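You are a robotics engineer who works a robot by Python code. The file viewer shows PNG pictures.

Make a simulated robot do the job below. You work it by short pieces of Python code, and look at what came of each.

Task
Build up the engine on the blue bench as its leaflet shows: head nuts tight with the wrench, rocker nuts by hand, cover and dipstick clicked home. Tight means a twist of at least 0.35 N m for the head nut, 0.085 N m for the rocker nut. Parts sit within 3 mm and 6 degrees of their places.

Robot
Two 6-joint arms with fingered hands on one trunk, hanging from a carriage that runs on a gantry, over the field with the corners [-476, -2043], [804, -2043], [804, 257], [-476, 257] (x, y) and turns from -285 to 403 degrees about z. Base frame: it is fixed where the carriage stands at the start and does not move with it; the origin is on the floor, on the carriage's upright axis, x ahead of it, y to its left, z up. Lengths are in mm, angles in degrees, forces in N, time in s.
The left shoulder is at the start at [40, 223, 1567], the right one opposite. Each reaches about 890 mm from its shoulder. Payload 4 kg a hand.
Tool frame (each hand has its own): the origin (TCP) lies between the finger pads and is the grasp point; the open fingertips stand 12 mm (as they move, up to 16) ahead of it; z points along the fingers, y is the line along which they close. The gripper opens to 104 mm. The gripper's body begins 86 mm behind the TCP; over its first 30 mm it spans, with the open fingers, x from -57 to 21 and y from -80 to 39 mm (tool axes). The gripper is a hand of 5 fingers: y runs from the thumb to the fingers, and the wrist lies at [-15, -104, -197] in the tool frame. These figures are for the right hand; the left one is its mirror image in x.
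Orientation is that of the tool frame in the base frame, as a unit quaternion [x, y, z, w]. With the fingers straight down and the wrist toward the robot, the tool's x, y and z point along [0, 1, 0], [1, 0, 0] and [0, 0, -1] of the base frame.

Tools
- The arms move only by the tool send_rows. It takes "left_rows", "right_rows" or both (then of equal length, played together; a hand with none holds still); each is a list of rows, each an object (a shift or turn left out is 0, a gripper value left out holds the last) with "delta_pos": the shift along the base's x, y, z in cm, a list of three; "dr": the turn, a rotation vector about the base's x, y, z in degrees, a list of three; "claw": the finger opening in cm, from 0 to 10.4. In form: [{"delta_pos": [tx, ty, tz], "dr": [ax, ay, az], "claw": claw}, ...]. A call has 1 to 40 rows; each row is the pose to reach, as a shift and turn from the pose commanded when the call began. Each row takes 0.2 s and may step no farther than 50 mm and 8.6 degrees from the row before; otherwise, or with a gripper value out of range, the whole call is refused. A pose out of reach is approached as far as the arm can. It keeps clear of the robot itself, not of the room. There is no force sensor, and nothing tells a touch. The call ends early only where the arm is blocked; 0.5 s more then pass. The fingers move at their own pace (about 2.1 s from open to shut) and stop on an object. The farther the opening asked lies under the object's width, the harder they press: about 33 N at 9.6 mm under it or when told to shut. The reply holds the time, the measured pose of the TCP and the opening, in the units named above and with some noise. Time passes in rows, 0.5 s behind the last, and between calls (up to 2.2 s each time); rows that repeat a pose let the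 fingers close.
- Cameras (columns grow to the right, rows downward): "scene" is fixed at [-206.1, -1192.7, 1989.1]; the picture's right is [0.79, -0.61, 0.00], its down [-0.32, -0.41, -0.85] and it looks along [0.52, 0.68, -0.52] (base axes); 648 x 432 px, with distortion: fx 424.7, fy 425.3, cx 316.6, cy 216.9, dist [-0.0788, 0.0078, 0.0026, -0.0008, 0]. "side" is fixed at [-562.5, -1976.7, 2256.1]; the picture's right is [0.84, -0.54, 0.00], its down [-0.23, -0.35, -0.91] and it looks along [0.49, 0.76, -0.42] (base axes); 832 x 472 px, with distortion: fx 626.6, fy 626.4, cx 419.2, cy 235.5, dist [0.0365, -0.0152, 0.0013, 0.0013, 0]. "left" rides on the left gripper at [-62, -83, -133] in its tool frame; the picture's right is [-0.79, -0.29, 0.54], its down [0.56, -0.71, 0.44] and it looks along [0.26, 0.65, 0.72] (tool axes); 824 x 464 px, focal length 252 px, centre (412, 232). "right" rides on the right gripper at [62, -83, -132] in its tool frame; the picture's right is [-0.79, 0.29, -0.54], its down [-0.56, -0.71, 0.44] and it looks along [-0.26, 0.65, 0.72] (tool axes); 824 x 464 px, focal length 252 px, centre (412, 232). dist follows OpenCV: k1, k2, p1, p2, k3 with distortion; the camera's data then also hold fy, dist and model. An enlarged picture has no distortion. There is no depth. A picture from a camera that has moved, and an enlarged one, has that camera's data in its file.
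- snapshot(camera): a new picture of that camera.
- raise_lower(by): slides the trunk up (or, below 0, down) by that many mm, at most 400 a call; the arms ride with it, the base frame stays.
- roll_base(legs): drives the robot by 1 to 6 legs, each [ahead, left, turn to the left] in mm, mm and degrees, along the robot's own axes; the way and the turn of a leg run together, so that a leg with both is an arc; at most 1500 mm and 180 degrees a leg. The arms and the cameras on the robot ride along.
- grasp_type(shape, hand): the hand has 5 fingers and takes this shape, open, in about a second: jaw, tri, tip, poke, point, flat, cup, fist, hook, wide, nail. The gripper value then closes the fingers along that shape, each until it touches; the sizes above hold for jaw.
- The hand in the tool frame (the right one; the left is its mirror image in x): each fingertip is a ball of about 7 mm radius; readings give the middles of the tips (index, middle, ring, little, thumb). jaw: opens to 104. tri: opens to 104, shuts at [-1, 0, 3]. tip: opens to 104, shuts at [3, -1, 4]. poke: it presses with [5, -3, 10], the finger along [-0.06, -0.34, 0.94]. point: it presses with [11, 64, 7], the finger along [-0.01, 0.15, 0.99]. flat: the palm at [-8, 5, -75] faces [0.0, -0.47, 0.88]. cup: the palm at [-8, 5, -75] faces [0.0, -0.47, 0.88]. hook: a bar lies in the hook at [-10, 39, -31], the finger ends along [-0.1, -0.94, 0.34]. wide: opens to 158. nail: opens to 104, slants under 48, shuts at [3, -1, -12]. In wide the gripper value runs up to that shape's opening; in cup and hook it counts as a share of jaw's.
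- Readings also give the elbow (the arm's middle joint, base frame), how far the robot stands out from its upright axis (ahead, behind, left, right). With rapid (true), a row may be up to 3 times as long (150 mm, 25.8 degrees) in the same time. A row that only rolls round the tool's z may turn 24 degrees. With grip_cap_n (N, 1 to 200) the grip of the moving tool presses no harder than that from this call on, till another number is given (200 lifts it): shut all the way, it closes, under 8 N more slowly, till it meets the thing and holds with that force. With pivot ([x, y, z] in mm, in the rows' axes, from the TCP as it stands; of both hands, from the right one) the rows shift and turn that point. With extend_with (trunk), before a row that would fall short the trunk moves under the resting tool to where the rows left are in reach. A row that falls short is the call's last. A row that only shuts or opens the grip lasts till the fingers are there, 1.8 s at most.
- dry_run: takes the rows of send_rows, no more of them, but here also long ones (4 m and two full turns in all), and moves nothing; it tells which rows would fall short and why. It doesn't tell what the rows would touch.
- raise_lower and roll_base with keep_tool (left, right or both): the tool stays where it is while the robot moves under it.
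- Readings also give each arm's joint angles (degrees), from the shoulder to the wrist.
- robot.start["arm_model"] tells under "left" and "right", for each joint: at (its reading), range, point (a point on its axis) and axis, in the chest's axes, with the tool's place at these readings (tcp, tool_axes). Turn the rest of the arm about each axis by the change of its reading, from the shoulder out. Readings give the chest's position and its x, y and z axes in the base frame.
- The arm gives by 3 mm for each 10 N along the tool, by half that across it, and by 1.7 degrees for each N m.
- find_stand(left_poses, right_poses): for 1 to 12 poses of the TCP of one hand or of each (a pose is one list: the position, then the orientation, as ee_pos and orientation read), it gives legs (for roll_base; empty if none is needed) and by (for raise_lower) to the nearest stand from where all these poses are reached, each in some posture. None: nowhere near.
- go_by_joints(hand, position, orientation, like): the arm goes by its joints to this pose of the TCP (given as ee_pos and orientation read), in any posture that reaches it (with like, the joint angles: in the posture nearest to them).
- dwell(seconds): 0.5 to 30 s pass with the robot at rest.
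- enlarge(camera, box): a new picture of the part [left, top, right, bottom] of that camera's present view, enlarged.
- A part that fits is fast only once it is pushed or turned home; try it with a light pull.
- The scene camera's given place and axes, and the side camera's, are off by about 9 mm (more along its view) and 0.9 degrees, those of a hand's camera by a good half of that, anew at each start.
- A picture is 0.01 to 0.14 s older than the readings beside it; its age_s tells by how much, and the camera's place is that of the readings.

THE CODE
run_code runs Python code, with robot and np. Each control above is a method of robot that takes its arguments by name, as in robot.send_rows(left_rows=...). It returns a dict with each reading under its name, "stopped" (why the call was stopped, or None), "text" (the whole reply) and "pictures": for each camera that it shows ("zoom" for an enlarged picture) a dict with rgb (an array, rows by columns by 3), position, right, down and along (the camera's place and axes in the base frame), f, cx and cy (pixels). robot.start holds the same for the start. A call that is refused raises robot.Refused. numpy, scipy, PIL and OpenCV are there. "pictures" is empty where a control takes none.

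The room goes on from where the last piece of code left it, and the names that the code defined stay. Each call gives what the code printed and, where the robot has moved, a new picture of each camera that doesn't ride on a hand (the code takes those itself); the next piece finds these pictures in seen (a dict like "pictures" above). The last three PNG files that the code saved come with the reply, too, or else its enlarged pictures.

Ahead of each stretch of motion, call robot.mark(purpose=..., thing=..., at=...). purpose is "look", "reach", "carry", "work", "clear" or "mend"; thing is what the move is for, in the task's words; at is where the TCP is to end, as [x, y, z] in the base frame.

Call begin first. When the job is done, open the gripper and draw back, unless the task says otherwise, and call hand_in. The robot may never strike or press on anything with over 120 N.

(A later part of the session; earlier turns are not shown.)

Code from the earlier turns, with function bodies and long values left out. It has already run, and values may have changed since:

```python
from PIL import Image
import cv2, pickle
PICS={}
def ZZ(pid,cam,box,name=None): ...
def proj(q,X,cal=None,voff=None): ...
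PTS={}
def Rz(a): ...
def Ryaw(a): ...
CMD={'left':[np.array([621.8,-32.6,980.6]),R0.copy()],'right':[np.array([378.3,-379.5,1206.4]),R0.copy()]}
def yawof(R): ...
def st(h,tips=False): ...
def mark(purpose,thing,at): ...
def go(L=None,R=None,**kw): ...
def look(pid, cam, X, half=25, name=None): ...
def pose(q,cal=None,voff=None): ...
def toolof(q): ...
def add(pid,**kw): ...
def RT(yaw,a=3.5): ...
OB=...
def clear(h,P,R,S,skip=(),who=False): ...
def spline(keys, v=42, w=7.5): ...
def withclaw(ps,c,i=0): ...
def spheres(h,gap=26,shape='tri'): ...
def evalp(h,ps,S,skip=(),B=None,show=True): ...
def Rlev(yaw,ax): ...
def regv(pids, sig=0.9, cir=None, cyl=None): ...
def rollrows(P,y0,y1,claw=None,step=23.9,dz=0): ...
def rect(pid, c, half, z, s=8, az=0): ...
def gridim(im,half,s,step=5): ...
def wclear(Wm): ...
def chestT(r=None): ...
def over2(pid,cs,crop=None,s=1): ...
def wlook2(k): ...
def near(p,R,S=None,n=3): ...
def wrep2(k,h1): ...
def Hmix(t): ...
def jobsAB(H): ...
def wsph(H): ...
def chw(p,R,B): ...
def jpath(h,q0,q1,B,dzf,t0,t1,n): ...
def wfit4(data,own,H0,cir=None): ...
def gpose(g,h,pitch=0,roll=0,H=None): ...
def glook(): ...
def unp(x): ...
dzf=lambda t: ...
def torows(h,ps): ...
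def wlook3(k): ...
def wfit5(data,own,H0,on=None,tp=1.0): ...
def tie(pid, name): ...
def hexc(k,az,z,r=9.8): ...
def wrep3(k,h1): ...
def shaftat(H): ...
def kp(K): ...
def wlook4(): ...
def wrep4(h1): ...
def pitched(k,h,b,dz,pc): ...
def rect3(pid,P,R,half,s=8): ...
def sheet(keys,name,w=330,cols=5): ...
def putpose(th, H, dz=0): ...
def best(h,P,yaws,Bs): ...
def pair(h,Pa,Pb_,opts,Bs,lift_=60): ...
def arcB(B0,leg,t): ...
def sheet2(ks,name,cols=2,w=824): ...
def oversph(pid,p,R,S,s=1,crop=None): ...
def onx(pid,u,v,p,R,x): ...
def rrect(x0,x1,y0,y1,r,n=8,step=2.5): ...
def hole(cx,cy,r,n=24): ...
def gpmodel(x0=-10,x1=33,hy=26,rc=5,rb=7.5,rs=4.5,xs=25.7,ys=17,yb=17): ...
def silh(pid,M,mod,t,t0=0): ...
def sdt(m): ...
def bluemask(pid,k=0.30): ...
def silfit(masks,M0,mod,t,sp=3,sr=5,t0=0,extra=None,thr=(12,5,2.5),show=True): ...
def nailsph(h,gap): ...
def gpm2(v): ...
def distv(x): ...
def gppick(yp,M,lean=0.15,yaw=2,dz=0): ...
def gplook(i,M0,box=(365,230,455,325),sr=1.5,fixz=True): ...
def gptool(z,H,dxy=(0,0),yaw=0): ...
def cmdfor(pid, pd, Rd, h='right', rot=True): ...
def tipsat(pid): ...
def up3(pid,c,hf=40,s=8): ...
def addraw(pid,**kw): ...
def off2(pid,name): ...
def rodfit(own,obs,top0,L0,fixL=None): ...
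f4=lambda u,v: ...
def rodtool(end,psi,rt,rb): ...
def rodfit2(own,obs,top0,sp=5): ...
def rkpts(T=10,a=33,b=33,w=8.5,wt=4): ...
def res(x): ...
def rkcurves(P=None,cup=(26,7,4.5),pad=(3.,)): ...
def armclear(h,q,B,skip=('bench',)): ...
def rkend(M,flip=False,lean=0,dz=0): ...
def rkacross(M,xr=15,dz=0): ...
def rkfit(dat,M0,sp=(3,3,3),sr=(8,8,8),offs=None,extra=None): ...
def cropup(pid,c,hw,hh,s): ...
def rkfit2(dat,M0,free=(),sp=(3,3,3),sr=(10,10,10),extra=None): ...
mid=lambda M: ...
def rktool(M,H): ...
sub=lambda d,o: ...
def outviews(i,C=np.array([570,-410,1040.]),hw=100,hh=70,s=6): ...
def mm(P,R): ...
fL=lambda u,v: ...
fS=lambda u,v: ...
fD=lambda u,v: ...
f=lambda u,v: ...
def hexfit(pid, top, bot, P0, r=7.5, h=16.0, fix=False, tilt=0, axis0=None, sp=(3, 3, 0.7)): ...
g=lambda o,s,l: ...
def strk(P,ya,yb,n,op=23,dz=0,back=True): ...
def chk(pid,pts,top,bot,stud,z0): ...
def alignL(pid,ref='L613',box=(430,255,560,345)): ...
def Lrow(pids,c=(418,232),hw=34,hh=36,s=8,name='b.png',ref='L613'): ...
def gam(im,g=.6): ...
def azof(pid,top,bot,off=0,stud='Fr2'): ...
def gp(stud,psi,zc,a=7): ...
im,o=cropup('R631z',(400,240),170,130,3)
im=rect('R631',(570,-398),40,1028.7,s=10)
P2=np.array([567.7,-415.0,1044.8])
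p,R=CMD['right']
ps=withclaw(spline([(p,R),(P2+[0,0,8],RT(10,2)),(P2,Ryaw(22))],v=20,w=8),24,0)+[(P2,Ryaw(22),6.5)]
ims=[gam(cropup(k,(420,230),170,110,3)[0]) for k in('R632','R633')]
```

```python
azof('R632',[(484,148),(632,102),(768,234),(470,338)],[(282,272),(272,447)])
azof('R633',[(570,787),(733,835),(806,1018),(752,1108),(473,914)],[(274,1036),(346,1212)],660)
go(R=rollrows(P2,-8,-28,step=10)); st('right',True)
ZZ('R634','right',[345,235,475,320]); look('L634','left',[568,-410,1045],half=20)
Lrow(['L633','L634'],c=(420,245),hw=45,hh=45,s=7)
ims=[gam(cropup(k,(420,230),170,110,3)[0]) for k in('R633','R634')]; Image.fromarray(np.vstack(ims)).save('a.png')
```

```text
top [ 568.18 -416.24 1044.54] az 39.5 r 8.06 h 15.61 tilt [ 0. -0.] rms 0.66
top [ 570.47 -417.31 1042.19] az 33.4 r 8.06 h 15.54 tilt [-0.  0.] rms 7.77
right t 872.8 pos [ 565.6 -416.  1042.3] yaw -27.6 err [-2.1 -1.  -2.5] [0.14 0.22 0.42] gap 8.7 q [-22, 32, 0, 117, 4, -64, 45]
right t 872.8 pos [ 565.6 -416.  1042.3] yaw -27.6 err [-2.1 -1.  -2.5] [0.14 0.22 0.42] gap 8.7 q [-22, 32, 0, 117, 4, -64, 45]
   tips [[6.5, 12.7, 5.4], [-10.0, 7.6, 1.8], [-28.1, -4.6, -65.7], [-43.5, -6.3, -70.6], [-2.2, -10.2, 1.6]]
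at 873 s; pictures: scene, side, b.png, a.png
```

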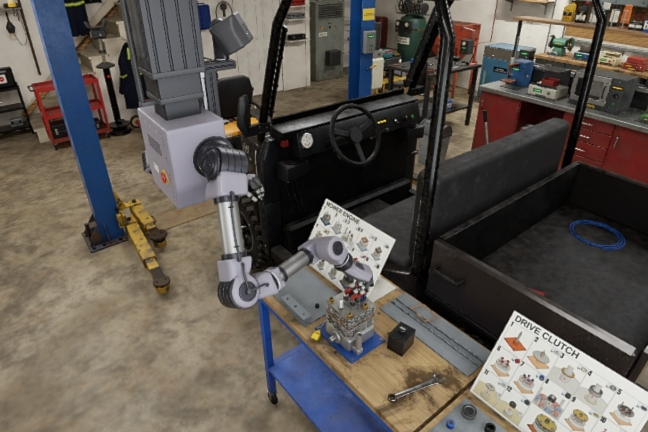

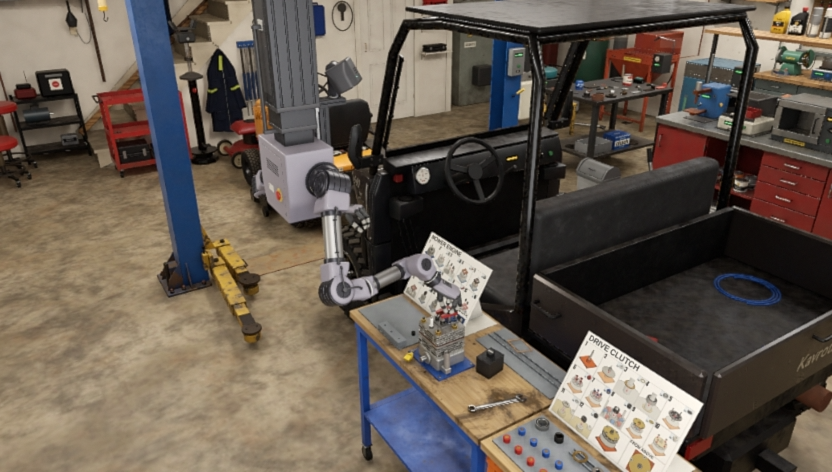

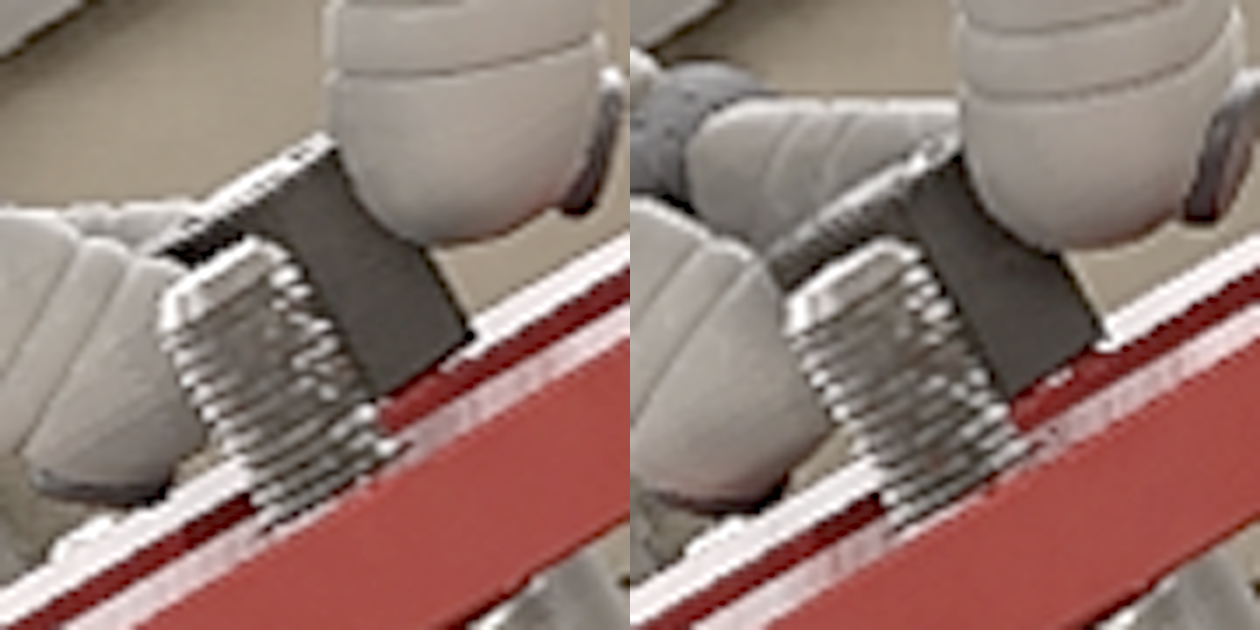

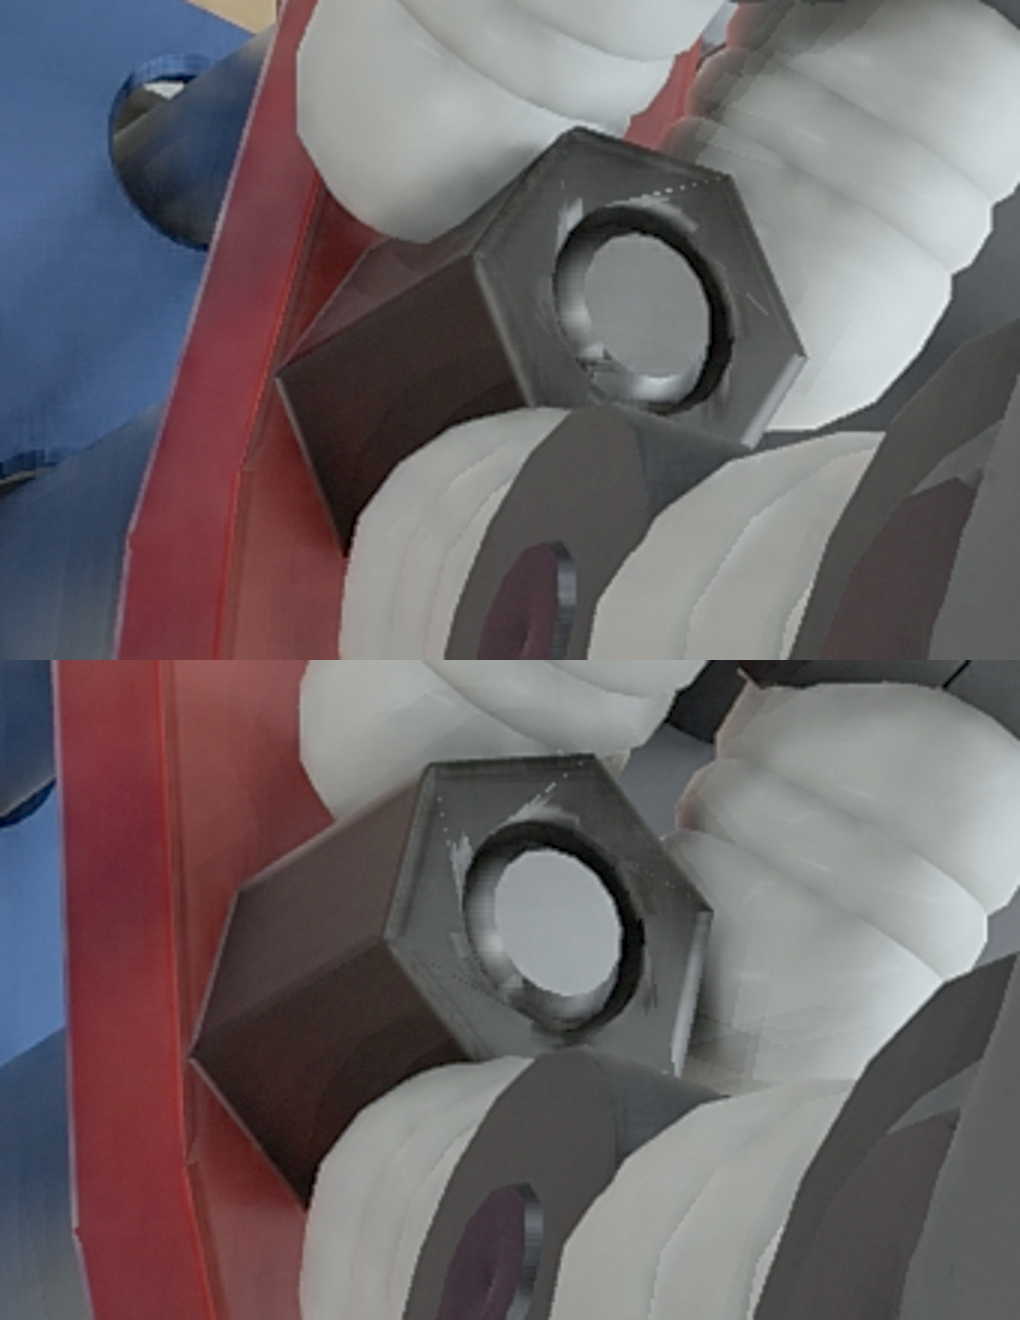

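```python
azof('R634',[(428,764),(594,755),(712,914),(384,935)],[(189,1060),(239,890)],660)
OB.pop('B2',None); OB['rn2']=('c',(567.8,-414.6,1030),(567.8,-414.6,1036.5),8.1)
p,R=CMD['right']; p=p.copy()
Rg=RT(36); Pg=PTS['B1']+[0,0,-1.3]-Rg@np.array([-1.6,0.6,0])
ps0=[(p,R,27),(p+[0,0,9],R,None),(p+[0,1,24],R,None)]
ps=spline([(p+[0,1,24],R),(np.array([565,-375,1075.]),Ryaw(-20)),(np.array([555,-280,1030.]),RT(2,1)),(np.array([544,-218,935.]),RT(26)),(Pg+[0,0,32],Rg)],v=42,w=8)+[(Pg+[0,0,18],Rg,None),(Pg+[0,0,9],Rg,None)]
o=evalp('right',ps0+ps,spheres('right',28),skip=('B1',))
print(clear('right',Pg,Rg,spheres('right',28),('B1','bench'),who=True))
```

```text
top [ 567.48 -416.02 1044.84] az 38.1 r 8.06 h 15.61 tilt [0.2 0.1] rms 0.61
[ 568. -415. 1045.] -28 m 22 step 1 (np.float64(3.1), 'rk2') [-22.  31.   0. 118.   3. -65.  45.]
[ 568. -415. 1054.] -28 m 21 step 1 (np.float64(9.1), 'rn2') [-22.  32.   0. 119.   4. -66.  46.]
[ 568. -414. 1069.] -28 m 18 step 2 (np.float64(19.9), 'rn2') [-22.  34.   0. 122.   5. -68.  48.]
[ 565. -378. 1075.] -21 m 14 step 10 (np.float64(24.3), 'rs1') [-22.  29.   0. 126.   5. -69.  38.]
[ 562. -344. 1069.] -13 m 13 step 12 (np.float64(24.6), 'rs1') [-22.  22.   0. 127.   5. -69.  26.]
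[ 559. -311. 1052.] -6 m 13 step 12 (np.float64(45.8), 'rk1') [-22.  15.   0. 127.   5. -67.  14.]
[ 555. -282. 1032.] 1 m 15 step 11 (np.float64(50.5), 'rs1') [-22.   9.   0. 125.   7. -64.   3.]
[ 552. -258. 1009.] 9 m 18 step 11 (np.float64(64.2), 'sB') [-23.   6.   0. 122.  11. -61.  -8.]
[ 548. -237.  980.] 16 m 17 step 11 (np.float64(61.6), 'engine') [-23.   4.   0. 118.  16. -58. -19.]
[ 545. -221.  948.] 23 m 17 step 11 (np.float64(62.9), 'engine') [-22.   4.   0. 113.  22. -54. -30.]
[ 543. -214.  912.] 30 m 17 step 11 (np.float64(57.1), 'engine') [-20.   4.   0. 106.  29. -52. -40.]
[ 542. -211.  873.] 36 m 18 step 11 (np.float64(35.4), 'holder') [-17.   5.   0.  97.  36. -50. -51.]
[ 542. -211.  859.] 36 m 18 step 3 (np.float64(21.6), 'bench') [-17.   5.   0.  94.  37. -48. -53.]
[ 542. -211.  850.] 36 m 18 step 2 (np.float64(12.6), 'bench') [-16.   5.   0.  92.  38. -47. -54.]
min margin 12.8 max step 12 min clear 3.1
(np.float64(14.2), 'engine')
at 873 s; pictures: none, as the robot has not moved
```

```python
mark('clear','rocker nut',ps0[-1][0])
go(R=ps0); ZZ('R635','right',[320,215,490,345],'b.png')
mark('reach','rocker nut',Pg)
go(R=ps); st('right',True)
ZZ('R636','right',[330,225,480,335],'a.png'); print(proj('R636',PTS['B1']))
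```

```text
right t 874.9 pos [ 565.6 -416.  1065.6] yaw -27.6 err [-2.1 -2.  -3.2] [0.14 0.22 0.42] gap 27.6 q [-23, 34, 0, 121, 5, -67, 47]
right t 877.5 pos [ 537.7 -211.2  846.7] yaw 36.3 err [-4.03  0.26 -3.66] [0.12 0.3  0.37] gap 27.6 q [-16, 5, 0, 92, 39, -47, -55]
right t 877.5 pos [ 537.7 -211.2  846.7] yaw 36.3 err [-4.03  0.26 -3.66] [0.12 0.3  0.37] gap 27.6 q [-16, 5, 0, 92, 39, -47, -55]
   tips [[7.3, 20.9, 4.6], [-10.4, 20.3, 2.8], [-26.9, -6.5, -55.9], [-41.7, -10.0, -61.8], [-0.4, -21.4, 3.0]]
[452.47 231.33]
at 877 s; pictures: scene, side, b.png, a.png
```

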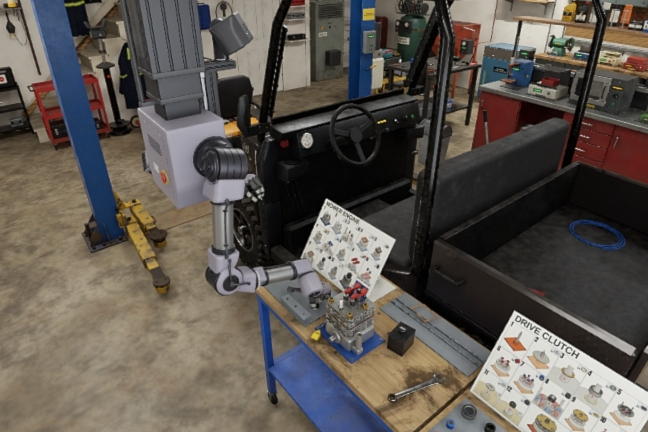

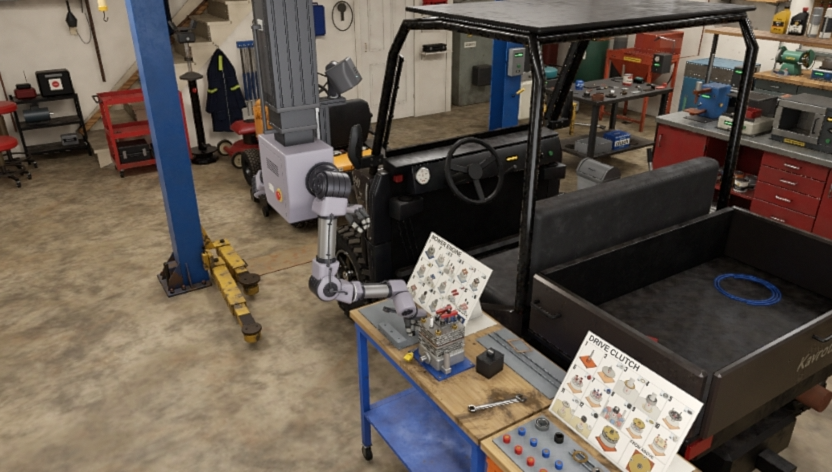

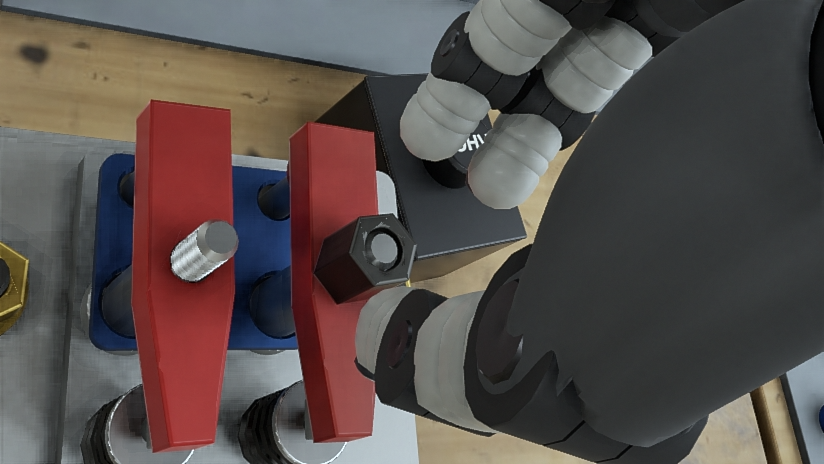

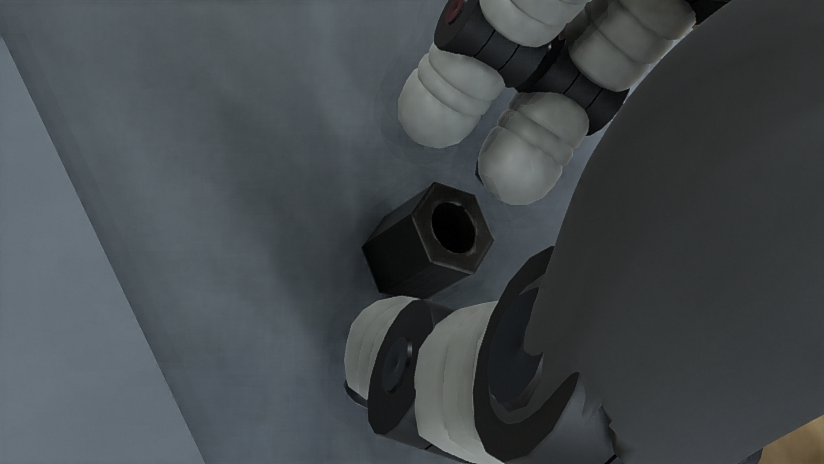

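```python
add('R636',B1=(453,227.5)); regv(['R636'],sig=1.2)
p_,R_=toolof('R636'); print(p_, yawof(R_))
h_=hexfit('R636',[(435,182),(474.5,195),(494,240),(474,273.5),(431,261),(412,214)],[(361,247),(379,291)],PTS['B1'],r=8.06,h=15.6,fix=True)
print(R_.T@(PTS['B1']-p_),R_.T@(h_[0]-p_))
pc,Rc=cmdfor('R636',Pg,Rg); print(pc-CMD['right'][0])
go(R=[(pc,Rc,None)]); st('right',True)
ZZ('R637','right',[330,225,480,335],'a.png'); print(proj('R637',PTS['B1']))
```

```text
R636 off [-0.27 -0.35 -0.25] [-0.01  0.01 -0.  ] res [-0.   0.1]
[ 538.94 -211.94  847.63] 36.47532486281072
top [ 543.56 -212.25  842.4 ] az 22.1 r 8.05 h 15.61 tilt [ 0. -0.] rms 0.49
[-2.9   2.83  5.08] [-3.02  3.22  5.4 ]
[ 2.79  0.48 -6.26]
right t 878.1 pos [ 540.  -211.9  841.5] yaw 36.0 err [-4.51 -0.93 -2.6 ] [-0.15  0.18  0.43] gap 27.6 q [-15, 5, 0, 90, 38, -46, -55]
right t 878.1 pos [ 540.  -211.9  841.5] yaw 36.0 err [-4.51 -0.93 -2.6 ] [-0.15  0.18  0.43] gap 27.6 q [-15, 5, 0, 90, 38, -46, -55]
   tips [[7.3, 20.9, 4.6], [-10.4, 20.3, 2.8], [-26.9, -6.5, -55.9], [-41.7, -10.0, -61.8], [-0.4, -21.4, 3.0]]
[467.13 223.7 ]
at 878 s; pictures: scene, side, a.png
```

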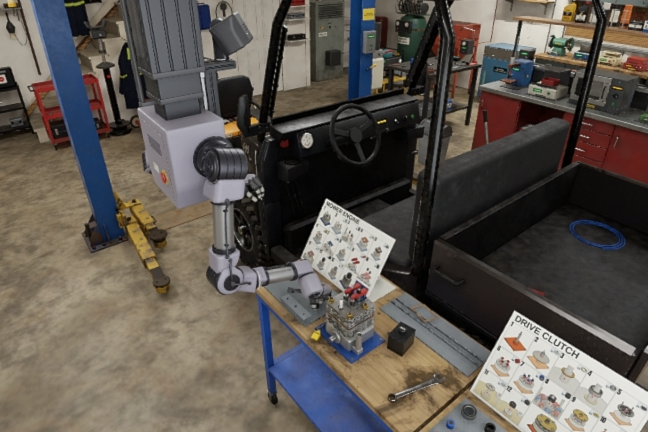

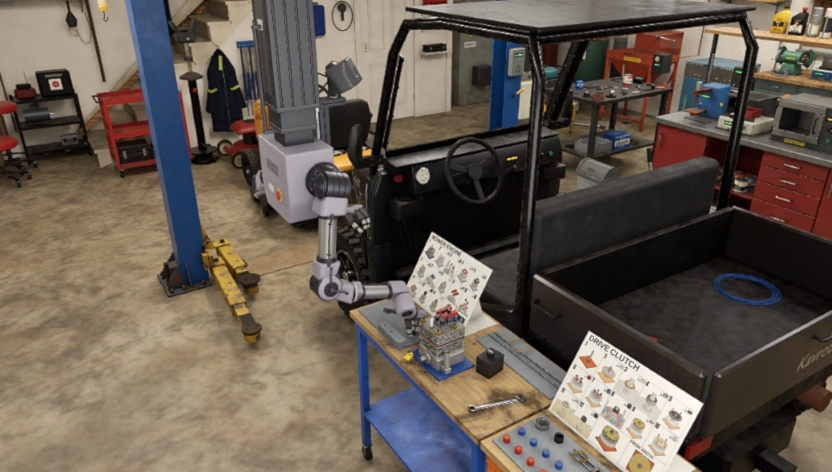

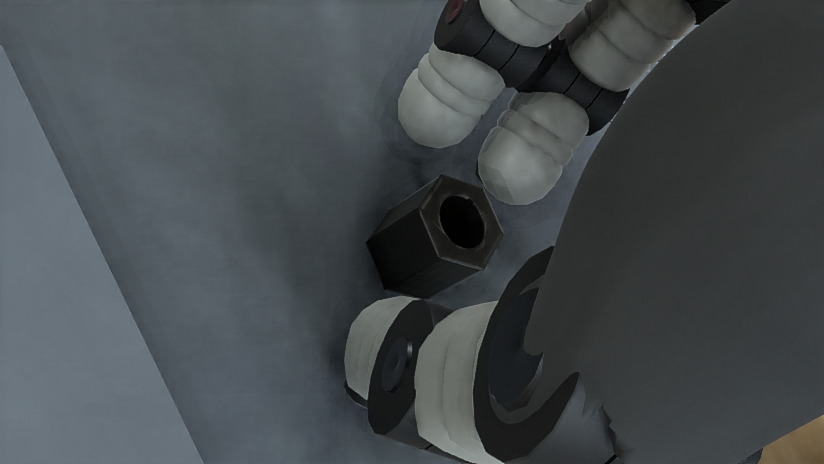

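```python
add('R637',B1=(461.5,221.5)); regv(['R637'],sig=1.2); p_,R_=toolof('R637')
h_=hexfit('R637',[(442,174),(483,187),(504,233),(484,268),(440,257),(420,208)],[(365,242),(384,288)],PTS['B1'],r=8.06,h=15.6,fix=True); print(R_.T@(PTS['B1']-p_),R_.T@(h_[0]-p_))
p,R=CMD['right']; p=p+[0.2,0.1,-1.2]
go(R=[(p,R,None),(p,R,6)],cap=8); st('right',True)
mark('carry','rocker nut',[567.8,-380.7,1046])
go(R=[(p+[0,0,8],R,None),(p+[0,0,25],R,None)]); st('right',True)
ZZ('R638','right',[360,240,460,315]); im,o=cropup('R638',(430,230),120,90,5); Image.fromarray(gam(im,.55)).save('a.png'); print(o)
```

```text
R637 off [ 0.4  -0.57  0.34] [-0.01 -0.01 -0.01] res [0.1 0. ]
top [ 543.55 -212.21  842.47] az 22.9 r 8.05 h 15.62 tilt [ 0. -0.] rms 0.67
[-0.9   0.44 -1.38] [-0.98  0.86 -1.12]
right t 879.5 pos [ 541.3 -212.   840.8] yaw 36.0 err [-3.41 -1.13 -2.1 ] [-0.2   0.08  0.43] gap 7.8 q [-15, 5, 0, 90, 38, -46, -56]
right t 879.5 pos [ 541.3 -212.   840.8] yaw 36.0 err [-3.41 -1.13 -2.1 ] [-0.2   0.08  0.43] gap 7.8 q [-15, 5, 0, 90, 38, -46, -56]
   tips [[7.6, 12.1, 4.5], [-10.0, 10.4, 3.9], [-26.3, -6.9, -61.1], [-41.7, -10.0, -66.2], [-1.2, -11.8, 3.7]]
right t 880.3 pos [ 540.8 -211.1  864.4] yaw 35.9 err [-3.91 -0.23 -3.5 ] [-0.25  0.24  0.32] gap 8.8 q [-17, 5, 0, 95, 36, -49, -52]
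right t 880.3 pos [ 540.8 -211.1  864.4] yaw 35.9 err [-3.91 -0.23 -3.5 ] [-0.25  0.24  0.32] gap 8.8 q [-17, 5, 0, 95, 36, -49, -52]
   tips [[7.6, 12.1, 4.5], [-10.4, 10.1, 3.4], [-27.5, -4.9, -64.6], [-42.8, -6.8, -70.1], [-1.2, -11.8, 3.7]]
[310 140]
at 880 s; pictures: scene, side, a.png
```

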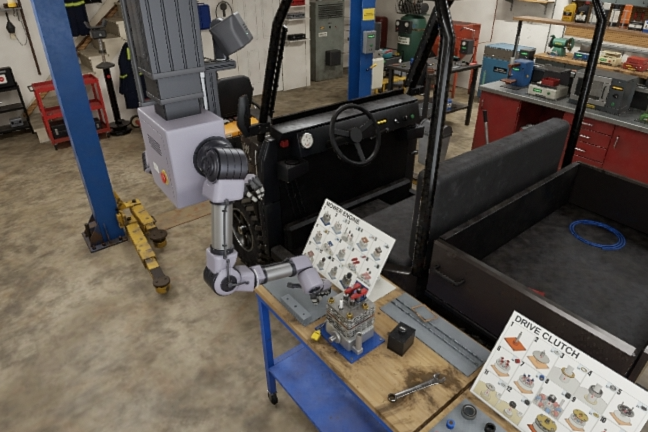

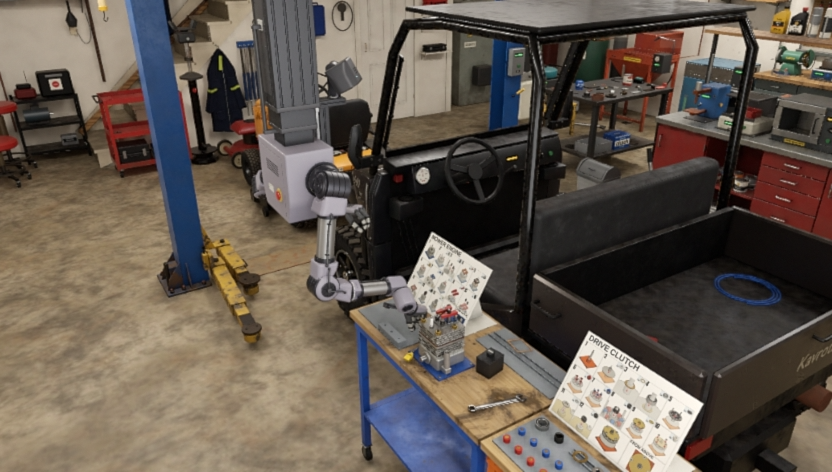

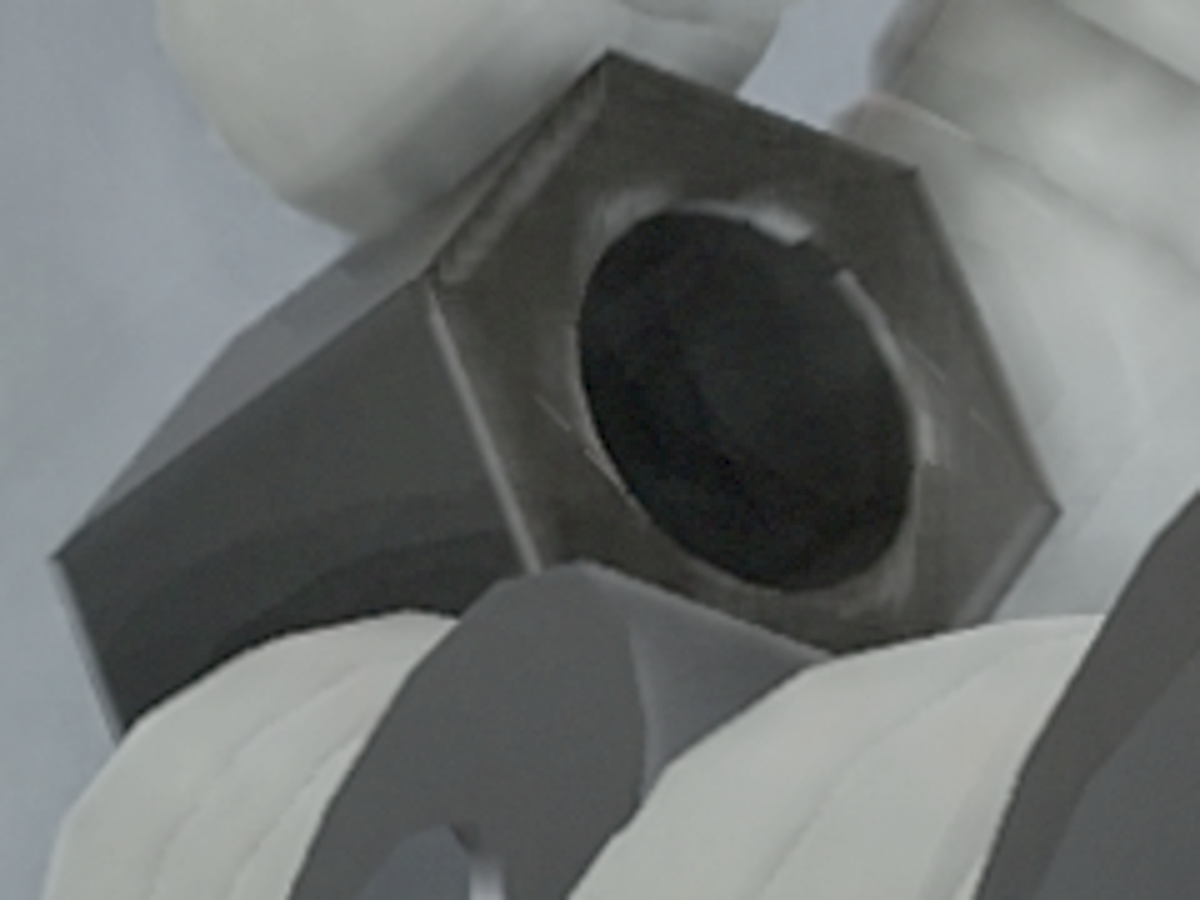

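```python
p_,R_=toolof('R638')
h_=hexfit('R638',g(o,5,[(608,48),(917,170),(1061,513),(424,275)]),g(o,5,[(50,558),(236,338)]),p_+R_@[-1,0.6,-2.4],r=8.06,h=15.6,fix=True,tilt=8,sp=(1,1,1))
NT=R_.T@(h_[0]-p_); NA=R_.T@h_[2]; NB=NT-15.6*NA; print('top in tool',NT,'axis',NA,'bottom',NB)
CMD['right']=[CMD['right'][0]+[-2.6,-.7,-1.8],Rz(.35)@CMD['right'][1]]
Rh=Rlev(66,NA); Ph=PTS['Fr1']+[0,0,5]-Rh@NB; print(Ph)
p,R=CMD['right']
ps=spline([(p,R),(p+[0,0,60],R),(np.array([548,-235,1010.]),Rlev(46,NA)),(np.array([558,-305,1070.]),Rlev(56,NA)),(Ph+[0,16,10],Rh),(Ph+[0,0,5],Rh)],v=40)+[(Ph,Rh,None)]
S=np.vstack([spheres('right',12),[[*NB+[0,0,-5],8]]])
o=evalp('right',ps,S,skip=('B1','bench'))
```

```text
top [ 542.86 -212.16  866.92] az 18.5 r 8.06 h 15.60 tilt [-0.2  2.6] rms 0.15
top in tool [-0.44  1.48 -2.5 ] axis [ 0.03  0.08 -1.  ] bottom [-0.96  0.21 13.04]
[ 566.82 -381.7  1062.27]
[ 542. -212.  902.] 36 m 19 step 8 (np.float64(53.6), 'engine') [-19.   6.   0. 104.  34. -53. -47.]
[ 542. -212.  938.] 37 m 20 step 7 (np.float64(73.4), 'nA') [-20.   7.   0. 111.  34. -59. -44.]
[ 544. -220.  973.] 41 m 24 step 6 (np.float64(76.3), 'engine') [-20.  12.   0. 116.  39. -64. -42.]
[ 548. -233. 1006.] 45 m 20 step 7 (np.float64(82.0), 'engine') [-19.  20.   0. 120.  46. -68. -40.]
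[ 551. -252. 1035.] 49 m 17 step 9 (np.float64(79.9), 'engine') [-18.  29.   0. 123.  54. -68. -38.]
[ 554. -279. 1059.] 53 m 17 step 11 (np.float64(75.5), 'rk1') [-18.  40.   0. 123.  64. -65. -37.]
[ 559. -312. 1070.] 57 m 15 step 12 (np.float64(53.6), 'rk1') [-17.  50.   0. 120.  75. -61. -43.]
[ 565. -347. 1072.] 63 m 12 step 11 (np.float64(24.3), 'rs1') [-14.  54.   0. 113.  86. -64. -54.]
[ 567. -382. 1067.] 66 m 10 step 9 (np.float64(6.8), 'rs1') [-11.  57.   0. 106.  92. -67. -63.]
[ 567. -382. 1062.] 66 m 11 step 1 (np.float64(1.8), 'rs1') [-11.  56.   0. 105.  92. -67. -63.]
min margin 10.3 max step 12 min clear 1.8
at 880 s; pictures: none, as the robot has not moved
```

```python
go(R=ps); st('right',True)
ZZ('R639','right',[320,215,490,345],'a.png'); look('L639','left',[568,-410,1045],half=20); ZZ('R639z','right',[360,240,460,315])
Lrow(['L639'],c=(410,232),hw=50,hh=45,s=10)
im,o=cropup('R639z',(430,230),120,90,5); Image.fromarray(gam(im,.55)).save('c.png')
for k in ['sA','sB','sC','Fr1','Fr2','Fv1','Fv2']: print(k,proj('R639',PTS[k]).round(1))
```

```text
right t 882.8 pos [ 568.  -381.6 1061.2] yaw 65.6 err [ 1.18  0.1  -1.07] [-0.37  0.09 -0.37] gap 8.2 q [-11, 55, 0, 105, 91, -68, -63]
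right t 882.8 pos [ 568.  -381.6 1061.2] yaw 65.6 err [ 1.18  0.1  -1.07] [-0.37  0.09 -0.37] gap 8.2 q [-11, 55, 0, 105, 91, -68, -63]
   tips [[7.0, 11.9, 3.9], [-9.7, 9.9, 4.2], [-26.7, -4.2, -66.2], [-42.2, -7.4, -70.6], [-1.2, -11.8, 3.7]]
sA [ -0.  173.7]
sB [307.3 214.4]
sC [323.4 670.6]
Fr1 [395.4 262. ]
Fr2 [411.7 446.6]
Fv1 [199.9 299.7]
Fv2 [194.4 482.2]
at 883 s; pictures: scene, side, a.png, b.png, c.png
```

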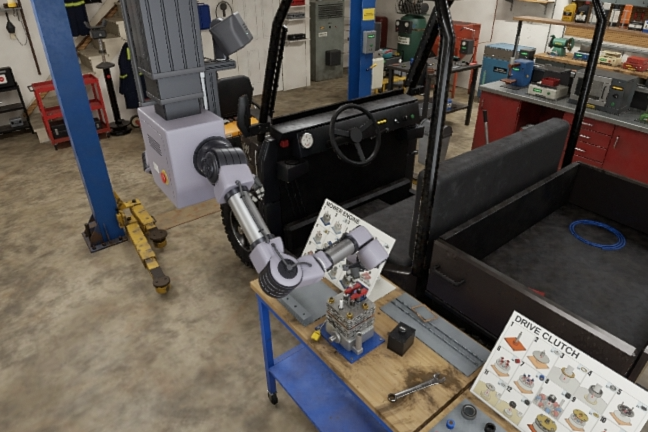

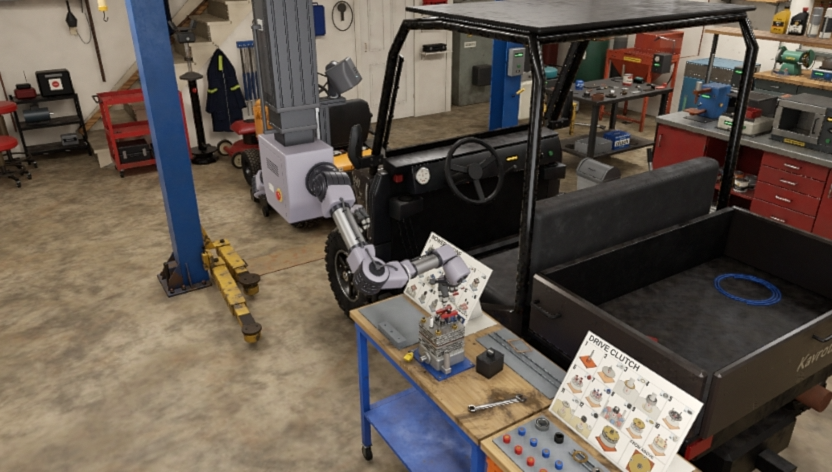

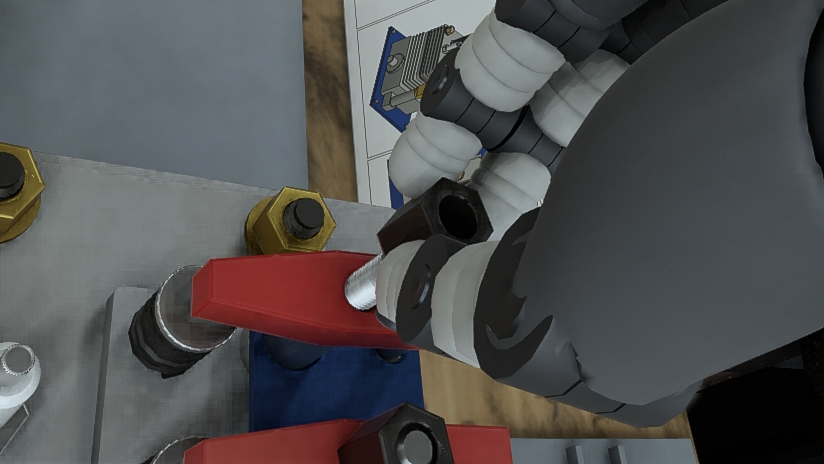

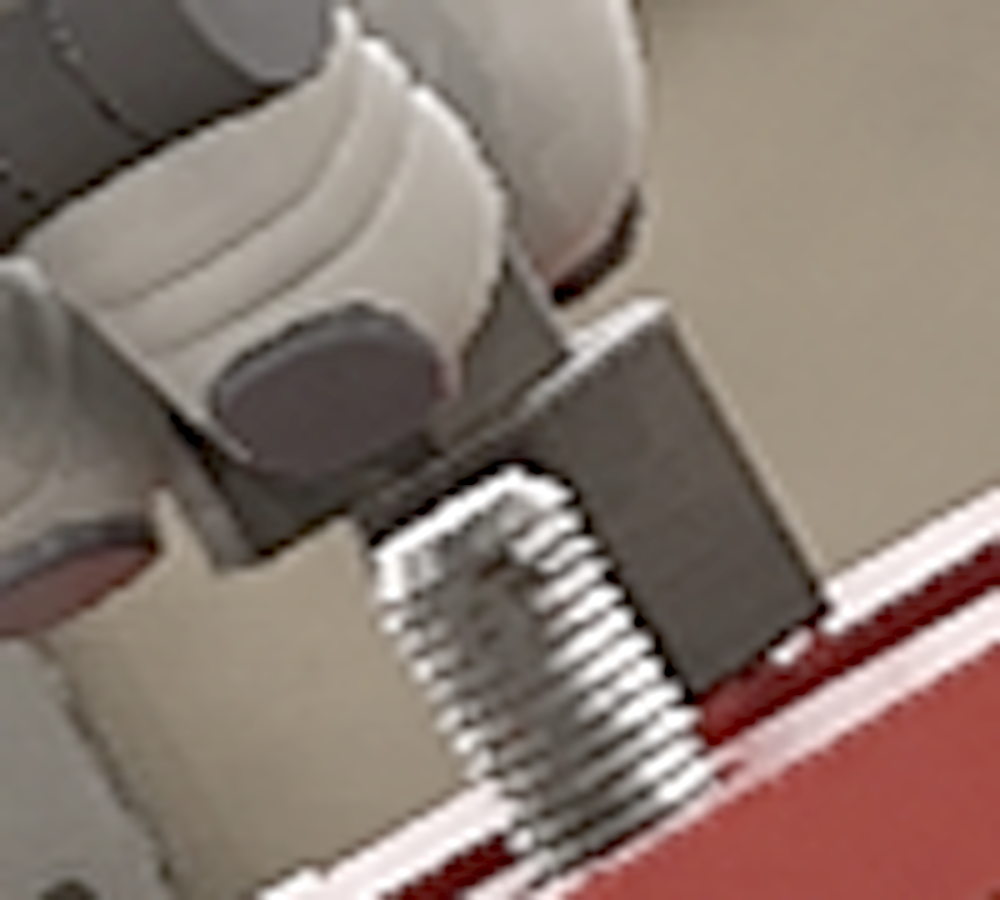

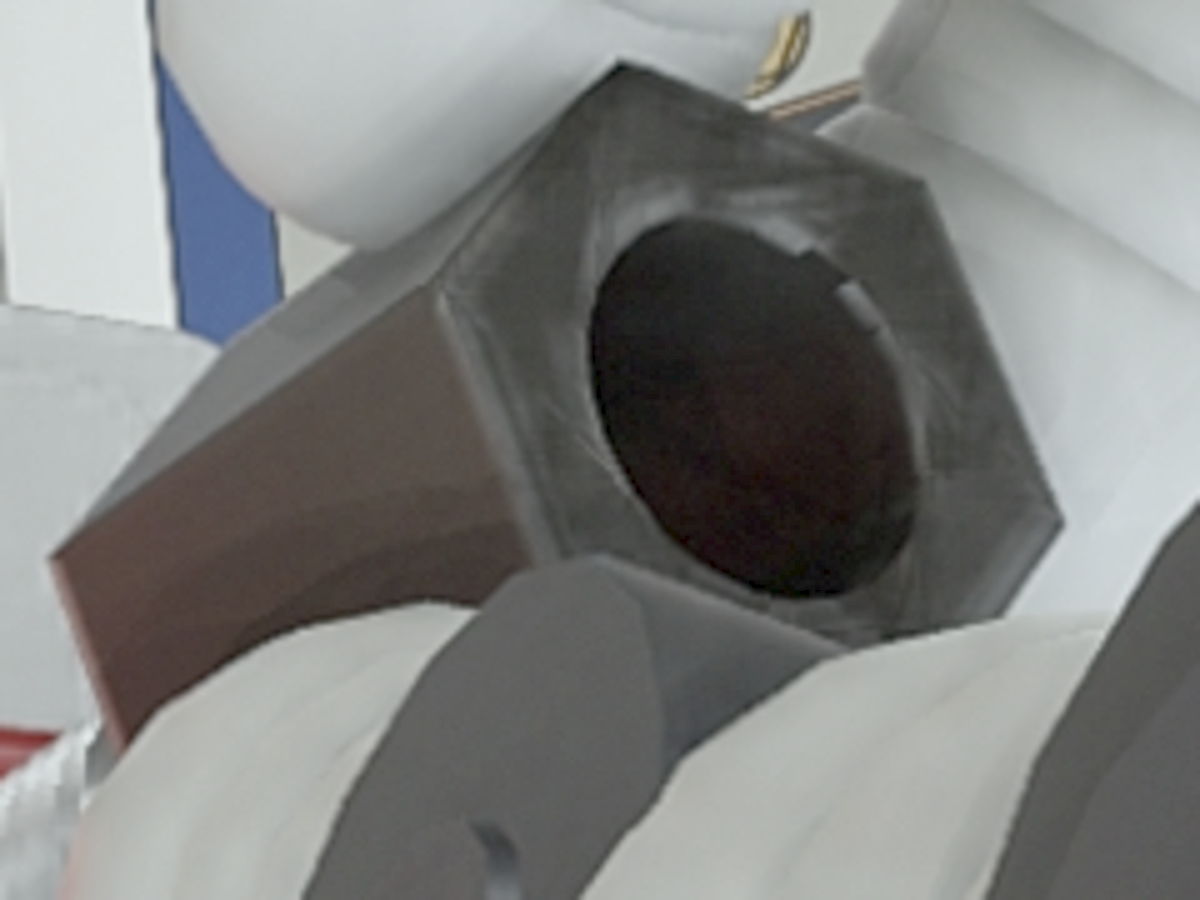

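```python
add('R639',sB=(309,213.5),Fr2=(417,446),sA=(4,170),Fplug=(17,358)); regv(['R639'],sig=1.5,cir={'R639':[([567.8,-380.7,1028.6],4,[(344.5,291),(347,299),(352,305),(358,309),(347,280)])]})
p_,R_=toolof('R639z'); print(p_)
h_=hexfit('R639z',g(o,5,[(620,60),(925,180),(1064,520),(433,285)]),g(o,5,[(50,558),(232,340)]),p_+R_@NT,r=8.06,h=15.6,fix=True,tilt=4,sp=(1,1,1))
b=h_[0]-15.6*h_[2]-PTS['Fr1']; cam=pose(PICS['R639z'])[0]; d=(PTS['Fr1']-cam); d/=np.linalg.norm(d); print('bottom-stud',b,'ray',d,'at z=+3:',b+d*(3-b[2])/d[2])
```

```text
R639 off [-0.98  0.02 -0.3 ] [-0.02 -0.05  0.03] res [ 1.1  0.4 -0.8 -0.   0.2  2.6 -0.7  0.6  0.2  1.   1.5  2.1 -1.6]
[ 567.23 -380.19 1061.78]
top [ 568.47 -379.39 1064.26] az 48.7 r 8.06 h 15.61 tilt [ 1.  -0.2] rms 0.48
bottom-stud [0.38 1.42 4.4 ] ray [ 0.51  0.34 -0.79] at z=+3: [1.27 2.03 3.  ]
at 883 s; pictures: none, as the robot has not moved
```

```python
p,R=CMD['right']; p=p.copy()
go(R=[(p+[-1.1,-1.8,-1.0],R,None)]); st('right',True)
ZZ('R640','right',[320,215,490,345],'a.png'); look('L640','left',[568,-410,1045],half=20); ZZ('R640z','right',[360,240,460,315])
Lrow(['L640'],c=(410,232),hw=50,hh=45,s=10)
def flow(p0,p1,pts,hw=14):
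    a=cv2.cvtColor(PICS[p0]['rgb'],cv2.COLOR_RGB2GRAY); b=cv2.cvtColor(PICS[p1]['rgb'],cv2.COLOR_RGB2GRAY)
    q,s,e=cv2.calcOpticalFlowPyrLK(a,b,np.float32(pts).reshape(-1,1,2),None,winSize=(2*hw+1,2*hw+1),maxLevel=3); return q.reshape(-1,2)
q=flow('R639','R640',[(309,213.5),(417,446),(17,358),(348,296)]); print(q)
add('R640',sB=q[0],Fr2=q[1],Fplug=q[2]); regv(['R640'],sig=1.5,cir={'R640':[([567.8,-380.7,1028.6],4,np.array([(344.5,291),(347,299),(352,305),(358,309),(347,280)])+q[3]-[348,296])]})
print('tool moved',toolof('R640')[0]-toolof('R639')[0]); print(flow('R639z','R640z',[(310+620/5,140+60/5),(310+1064/5,140+520/5),(310+433/5,140+285/5)],8)-[(310+620/5,140+60/5),(310+1064/5,140+520/5),(310+433/5,140+285/5)])
```

```text
right t 883.3 pos [ 566.2 -383.2 1057.5] yaw 65.6 err [ 0.48  0.3  -3.77] [-0.37  0.09 -0.37] gap 8.2 q [-11, 55, 0, 105, 91, -68, -63]
right t 883.3 pos [ 566.2 -383.2 1057.5] yaw 65.6 err [ 0.48  0.3  -3.77] [-0.37  0.09 -0.37] gap 8.2 q [-11, 55, 0, 105, 91, -68, -63]
   tips [[7.0, 11.9, 3.9], [-9.7, 9.9, 4.2], [-26.7, -4.2, -66.2], [-42.2, -7.4, -70.6], [-1.2, -11.8, 3.7]]
[[319.34 202.49]
 [432.05 430.22]
 [ 33.34 341.25]
 [361.01 282.53]]
R640 off [-1.16  0.51  0.37] [ 0.02 -0.03  0.01] res [ 1.8  0.7 -1.3  0.3 -0.2  0.7  0.1  0.8  1.2  1.8 -1.5]
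tool moved [-1.8  -2.04 -2.39]
[[-0.03 -0.31]
 [ 0.41  0.05]
 [-0.12 -0.15]]
at 883 s; pictures: scene, side, a.png, b.png
```

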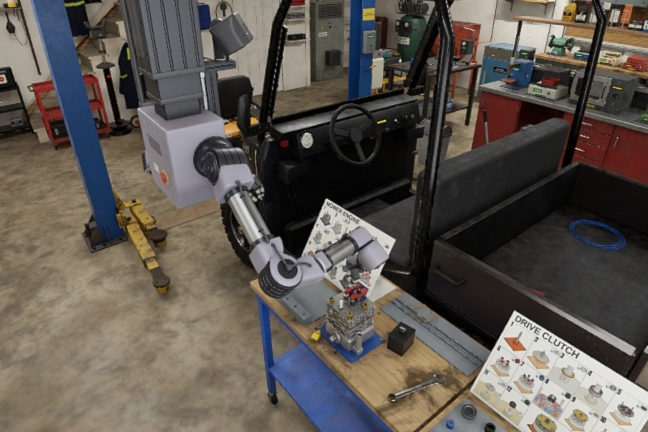

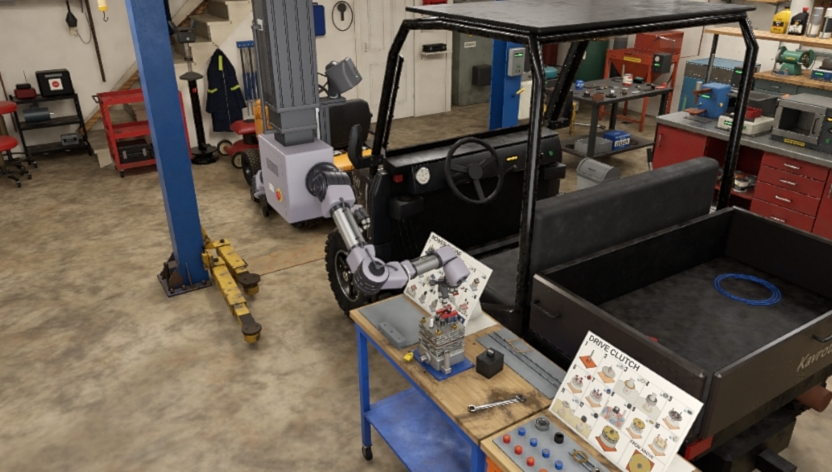

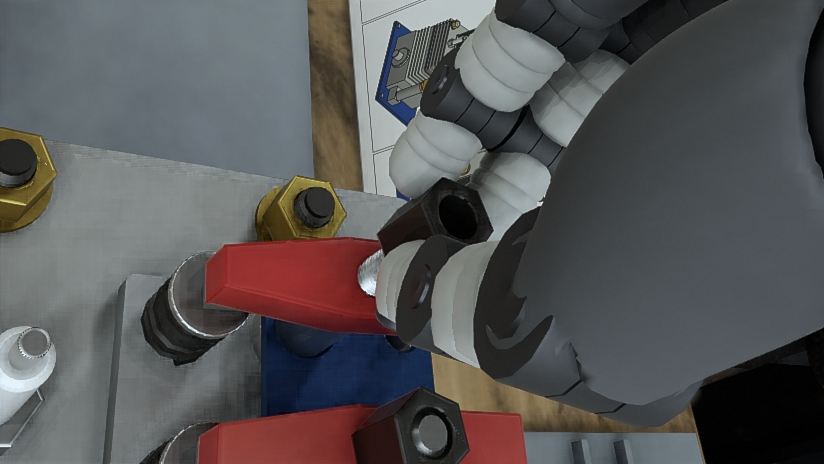

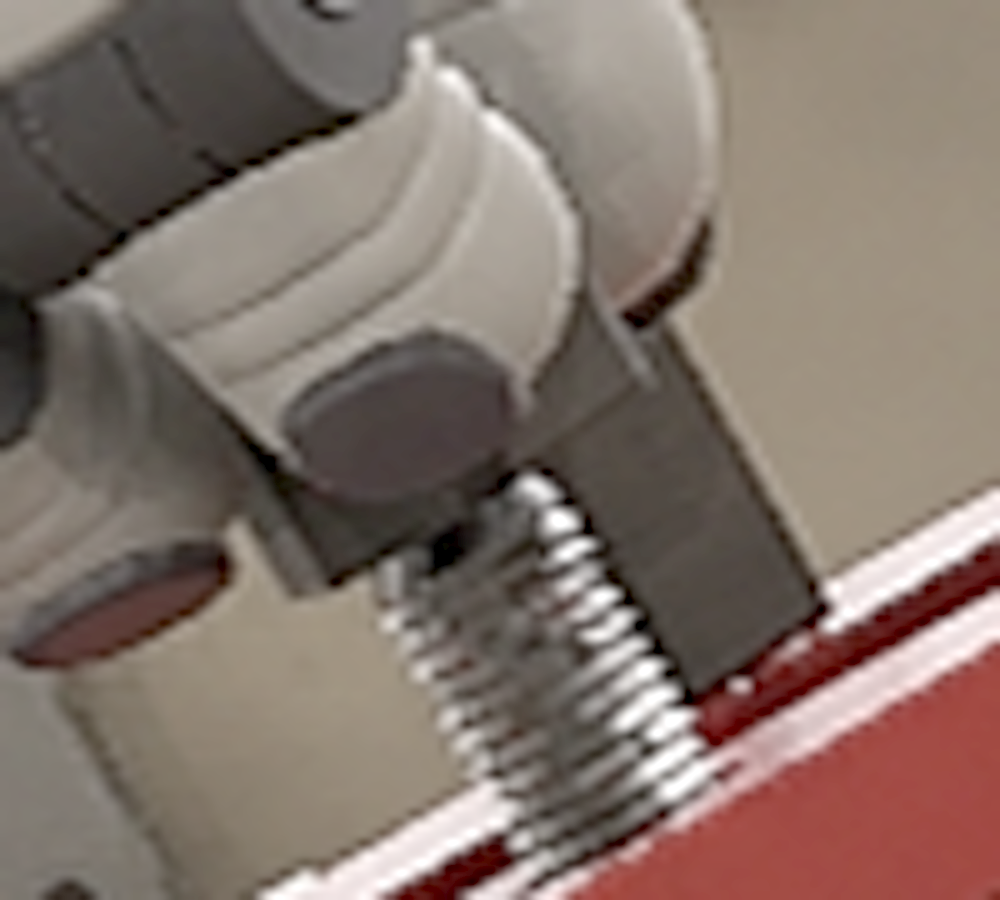

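```python
p,R=CMD['right']; p=p.copy()
go(R=[(p+[.6,0,-1.5],R,None),(p+[.6,0,-5],R,None)],cap=6); st('right',True)
ZZ('R641','right',[320,215,490,345],'a.png'); look('L641','left',[568,-410,1045],half=20)
Lrow(['L641'],c=(410,238),hw=50,hh=45,s=10)
```

```text
right t 884.2 pos [ 566.9 -382.9 1055. ] yaw 65.6 err [ 0.58  0.6  -1.27] [-0.37  0.09 -0.37] gap 6.7 q [-11, 54, 0, 104, 90, -68, -64]
right t 884.2 pos [ 566.9 -382.9 1055. ] yaw 65.6 err [ 0.58  0.6  -1.27] [-0.37  0.09 -0.37] gap 6.7 q [-11, 54, 0, 104, 90, -68, -64]
   tips [[5.7, 10.4, 3.3], [-9.8, 8.1, 4.0], [-26.7, -4.2, -66.2], [-42.2, -7.4, -70.6], [1.5, -10.9, 1.1]]
at 884 s; pictures: scene, side, a.png, b.png
```

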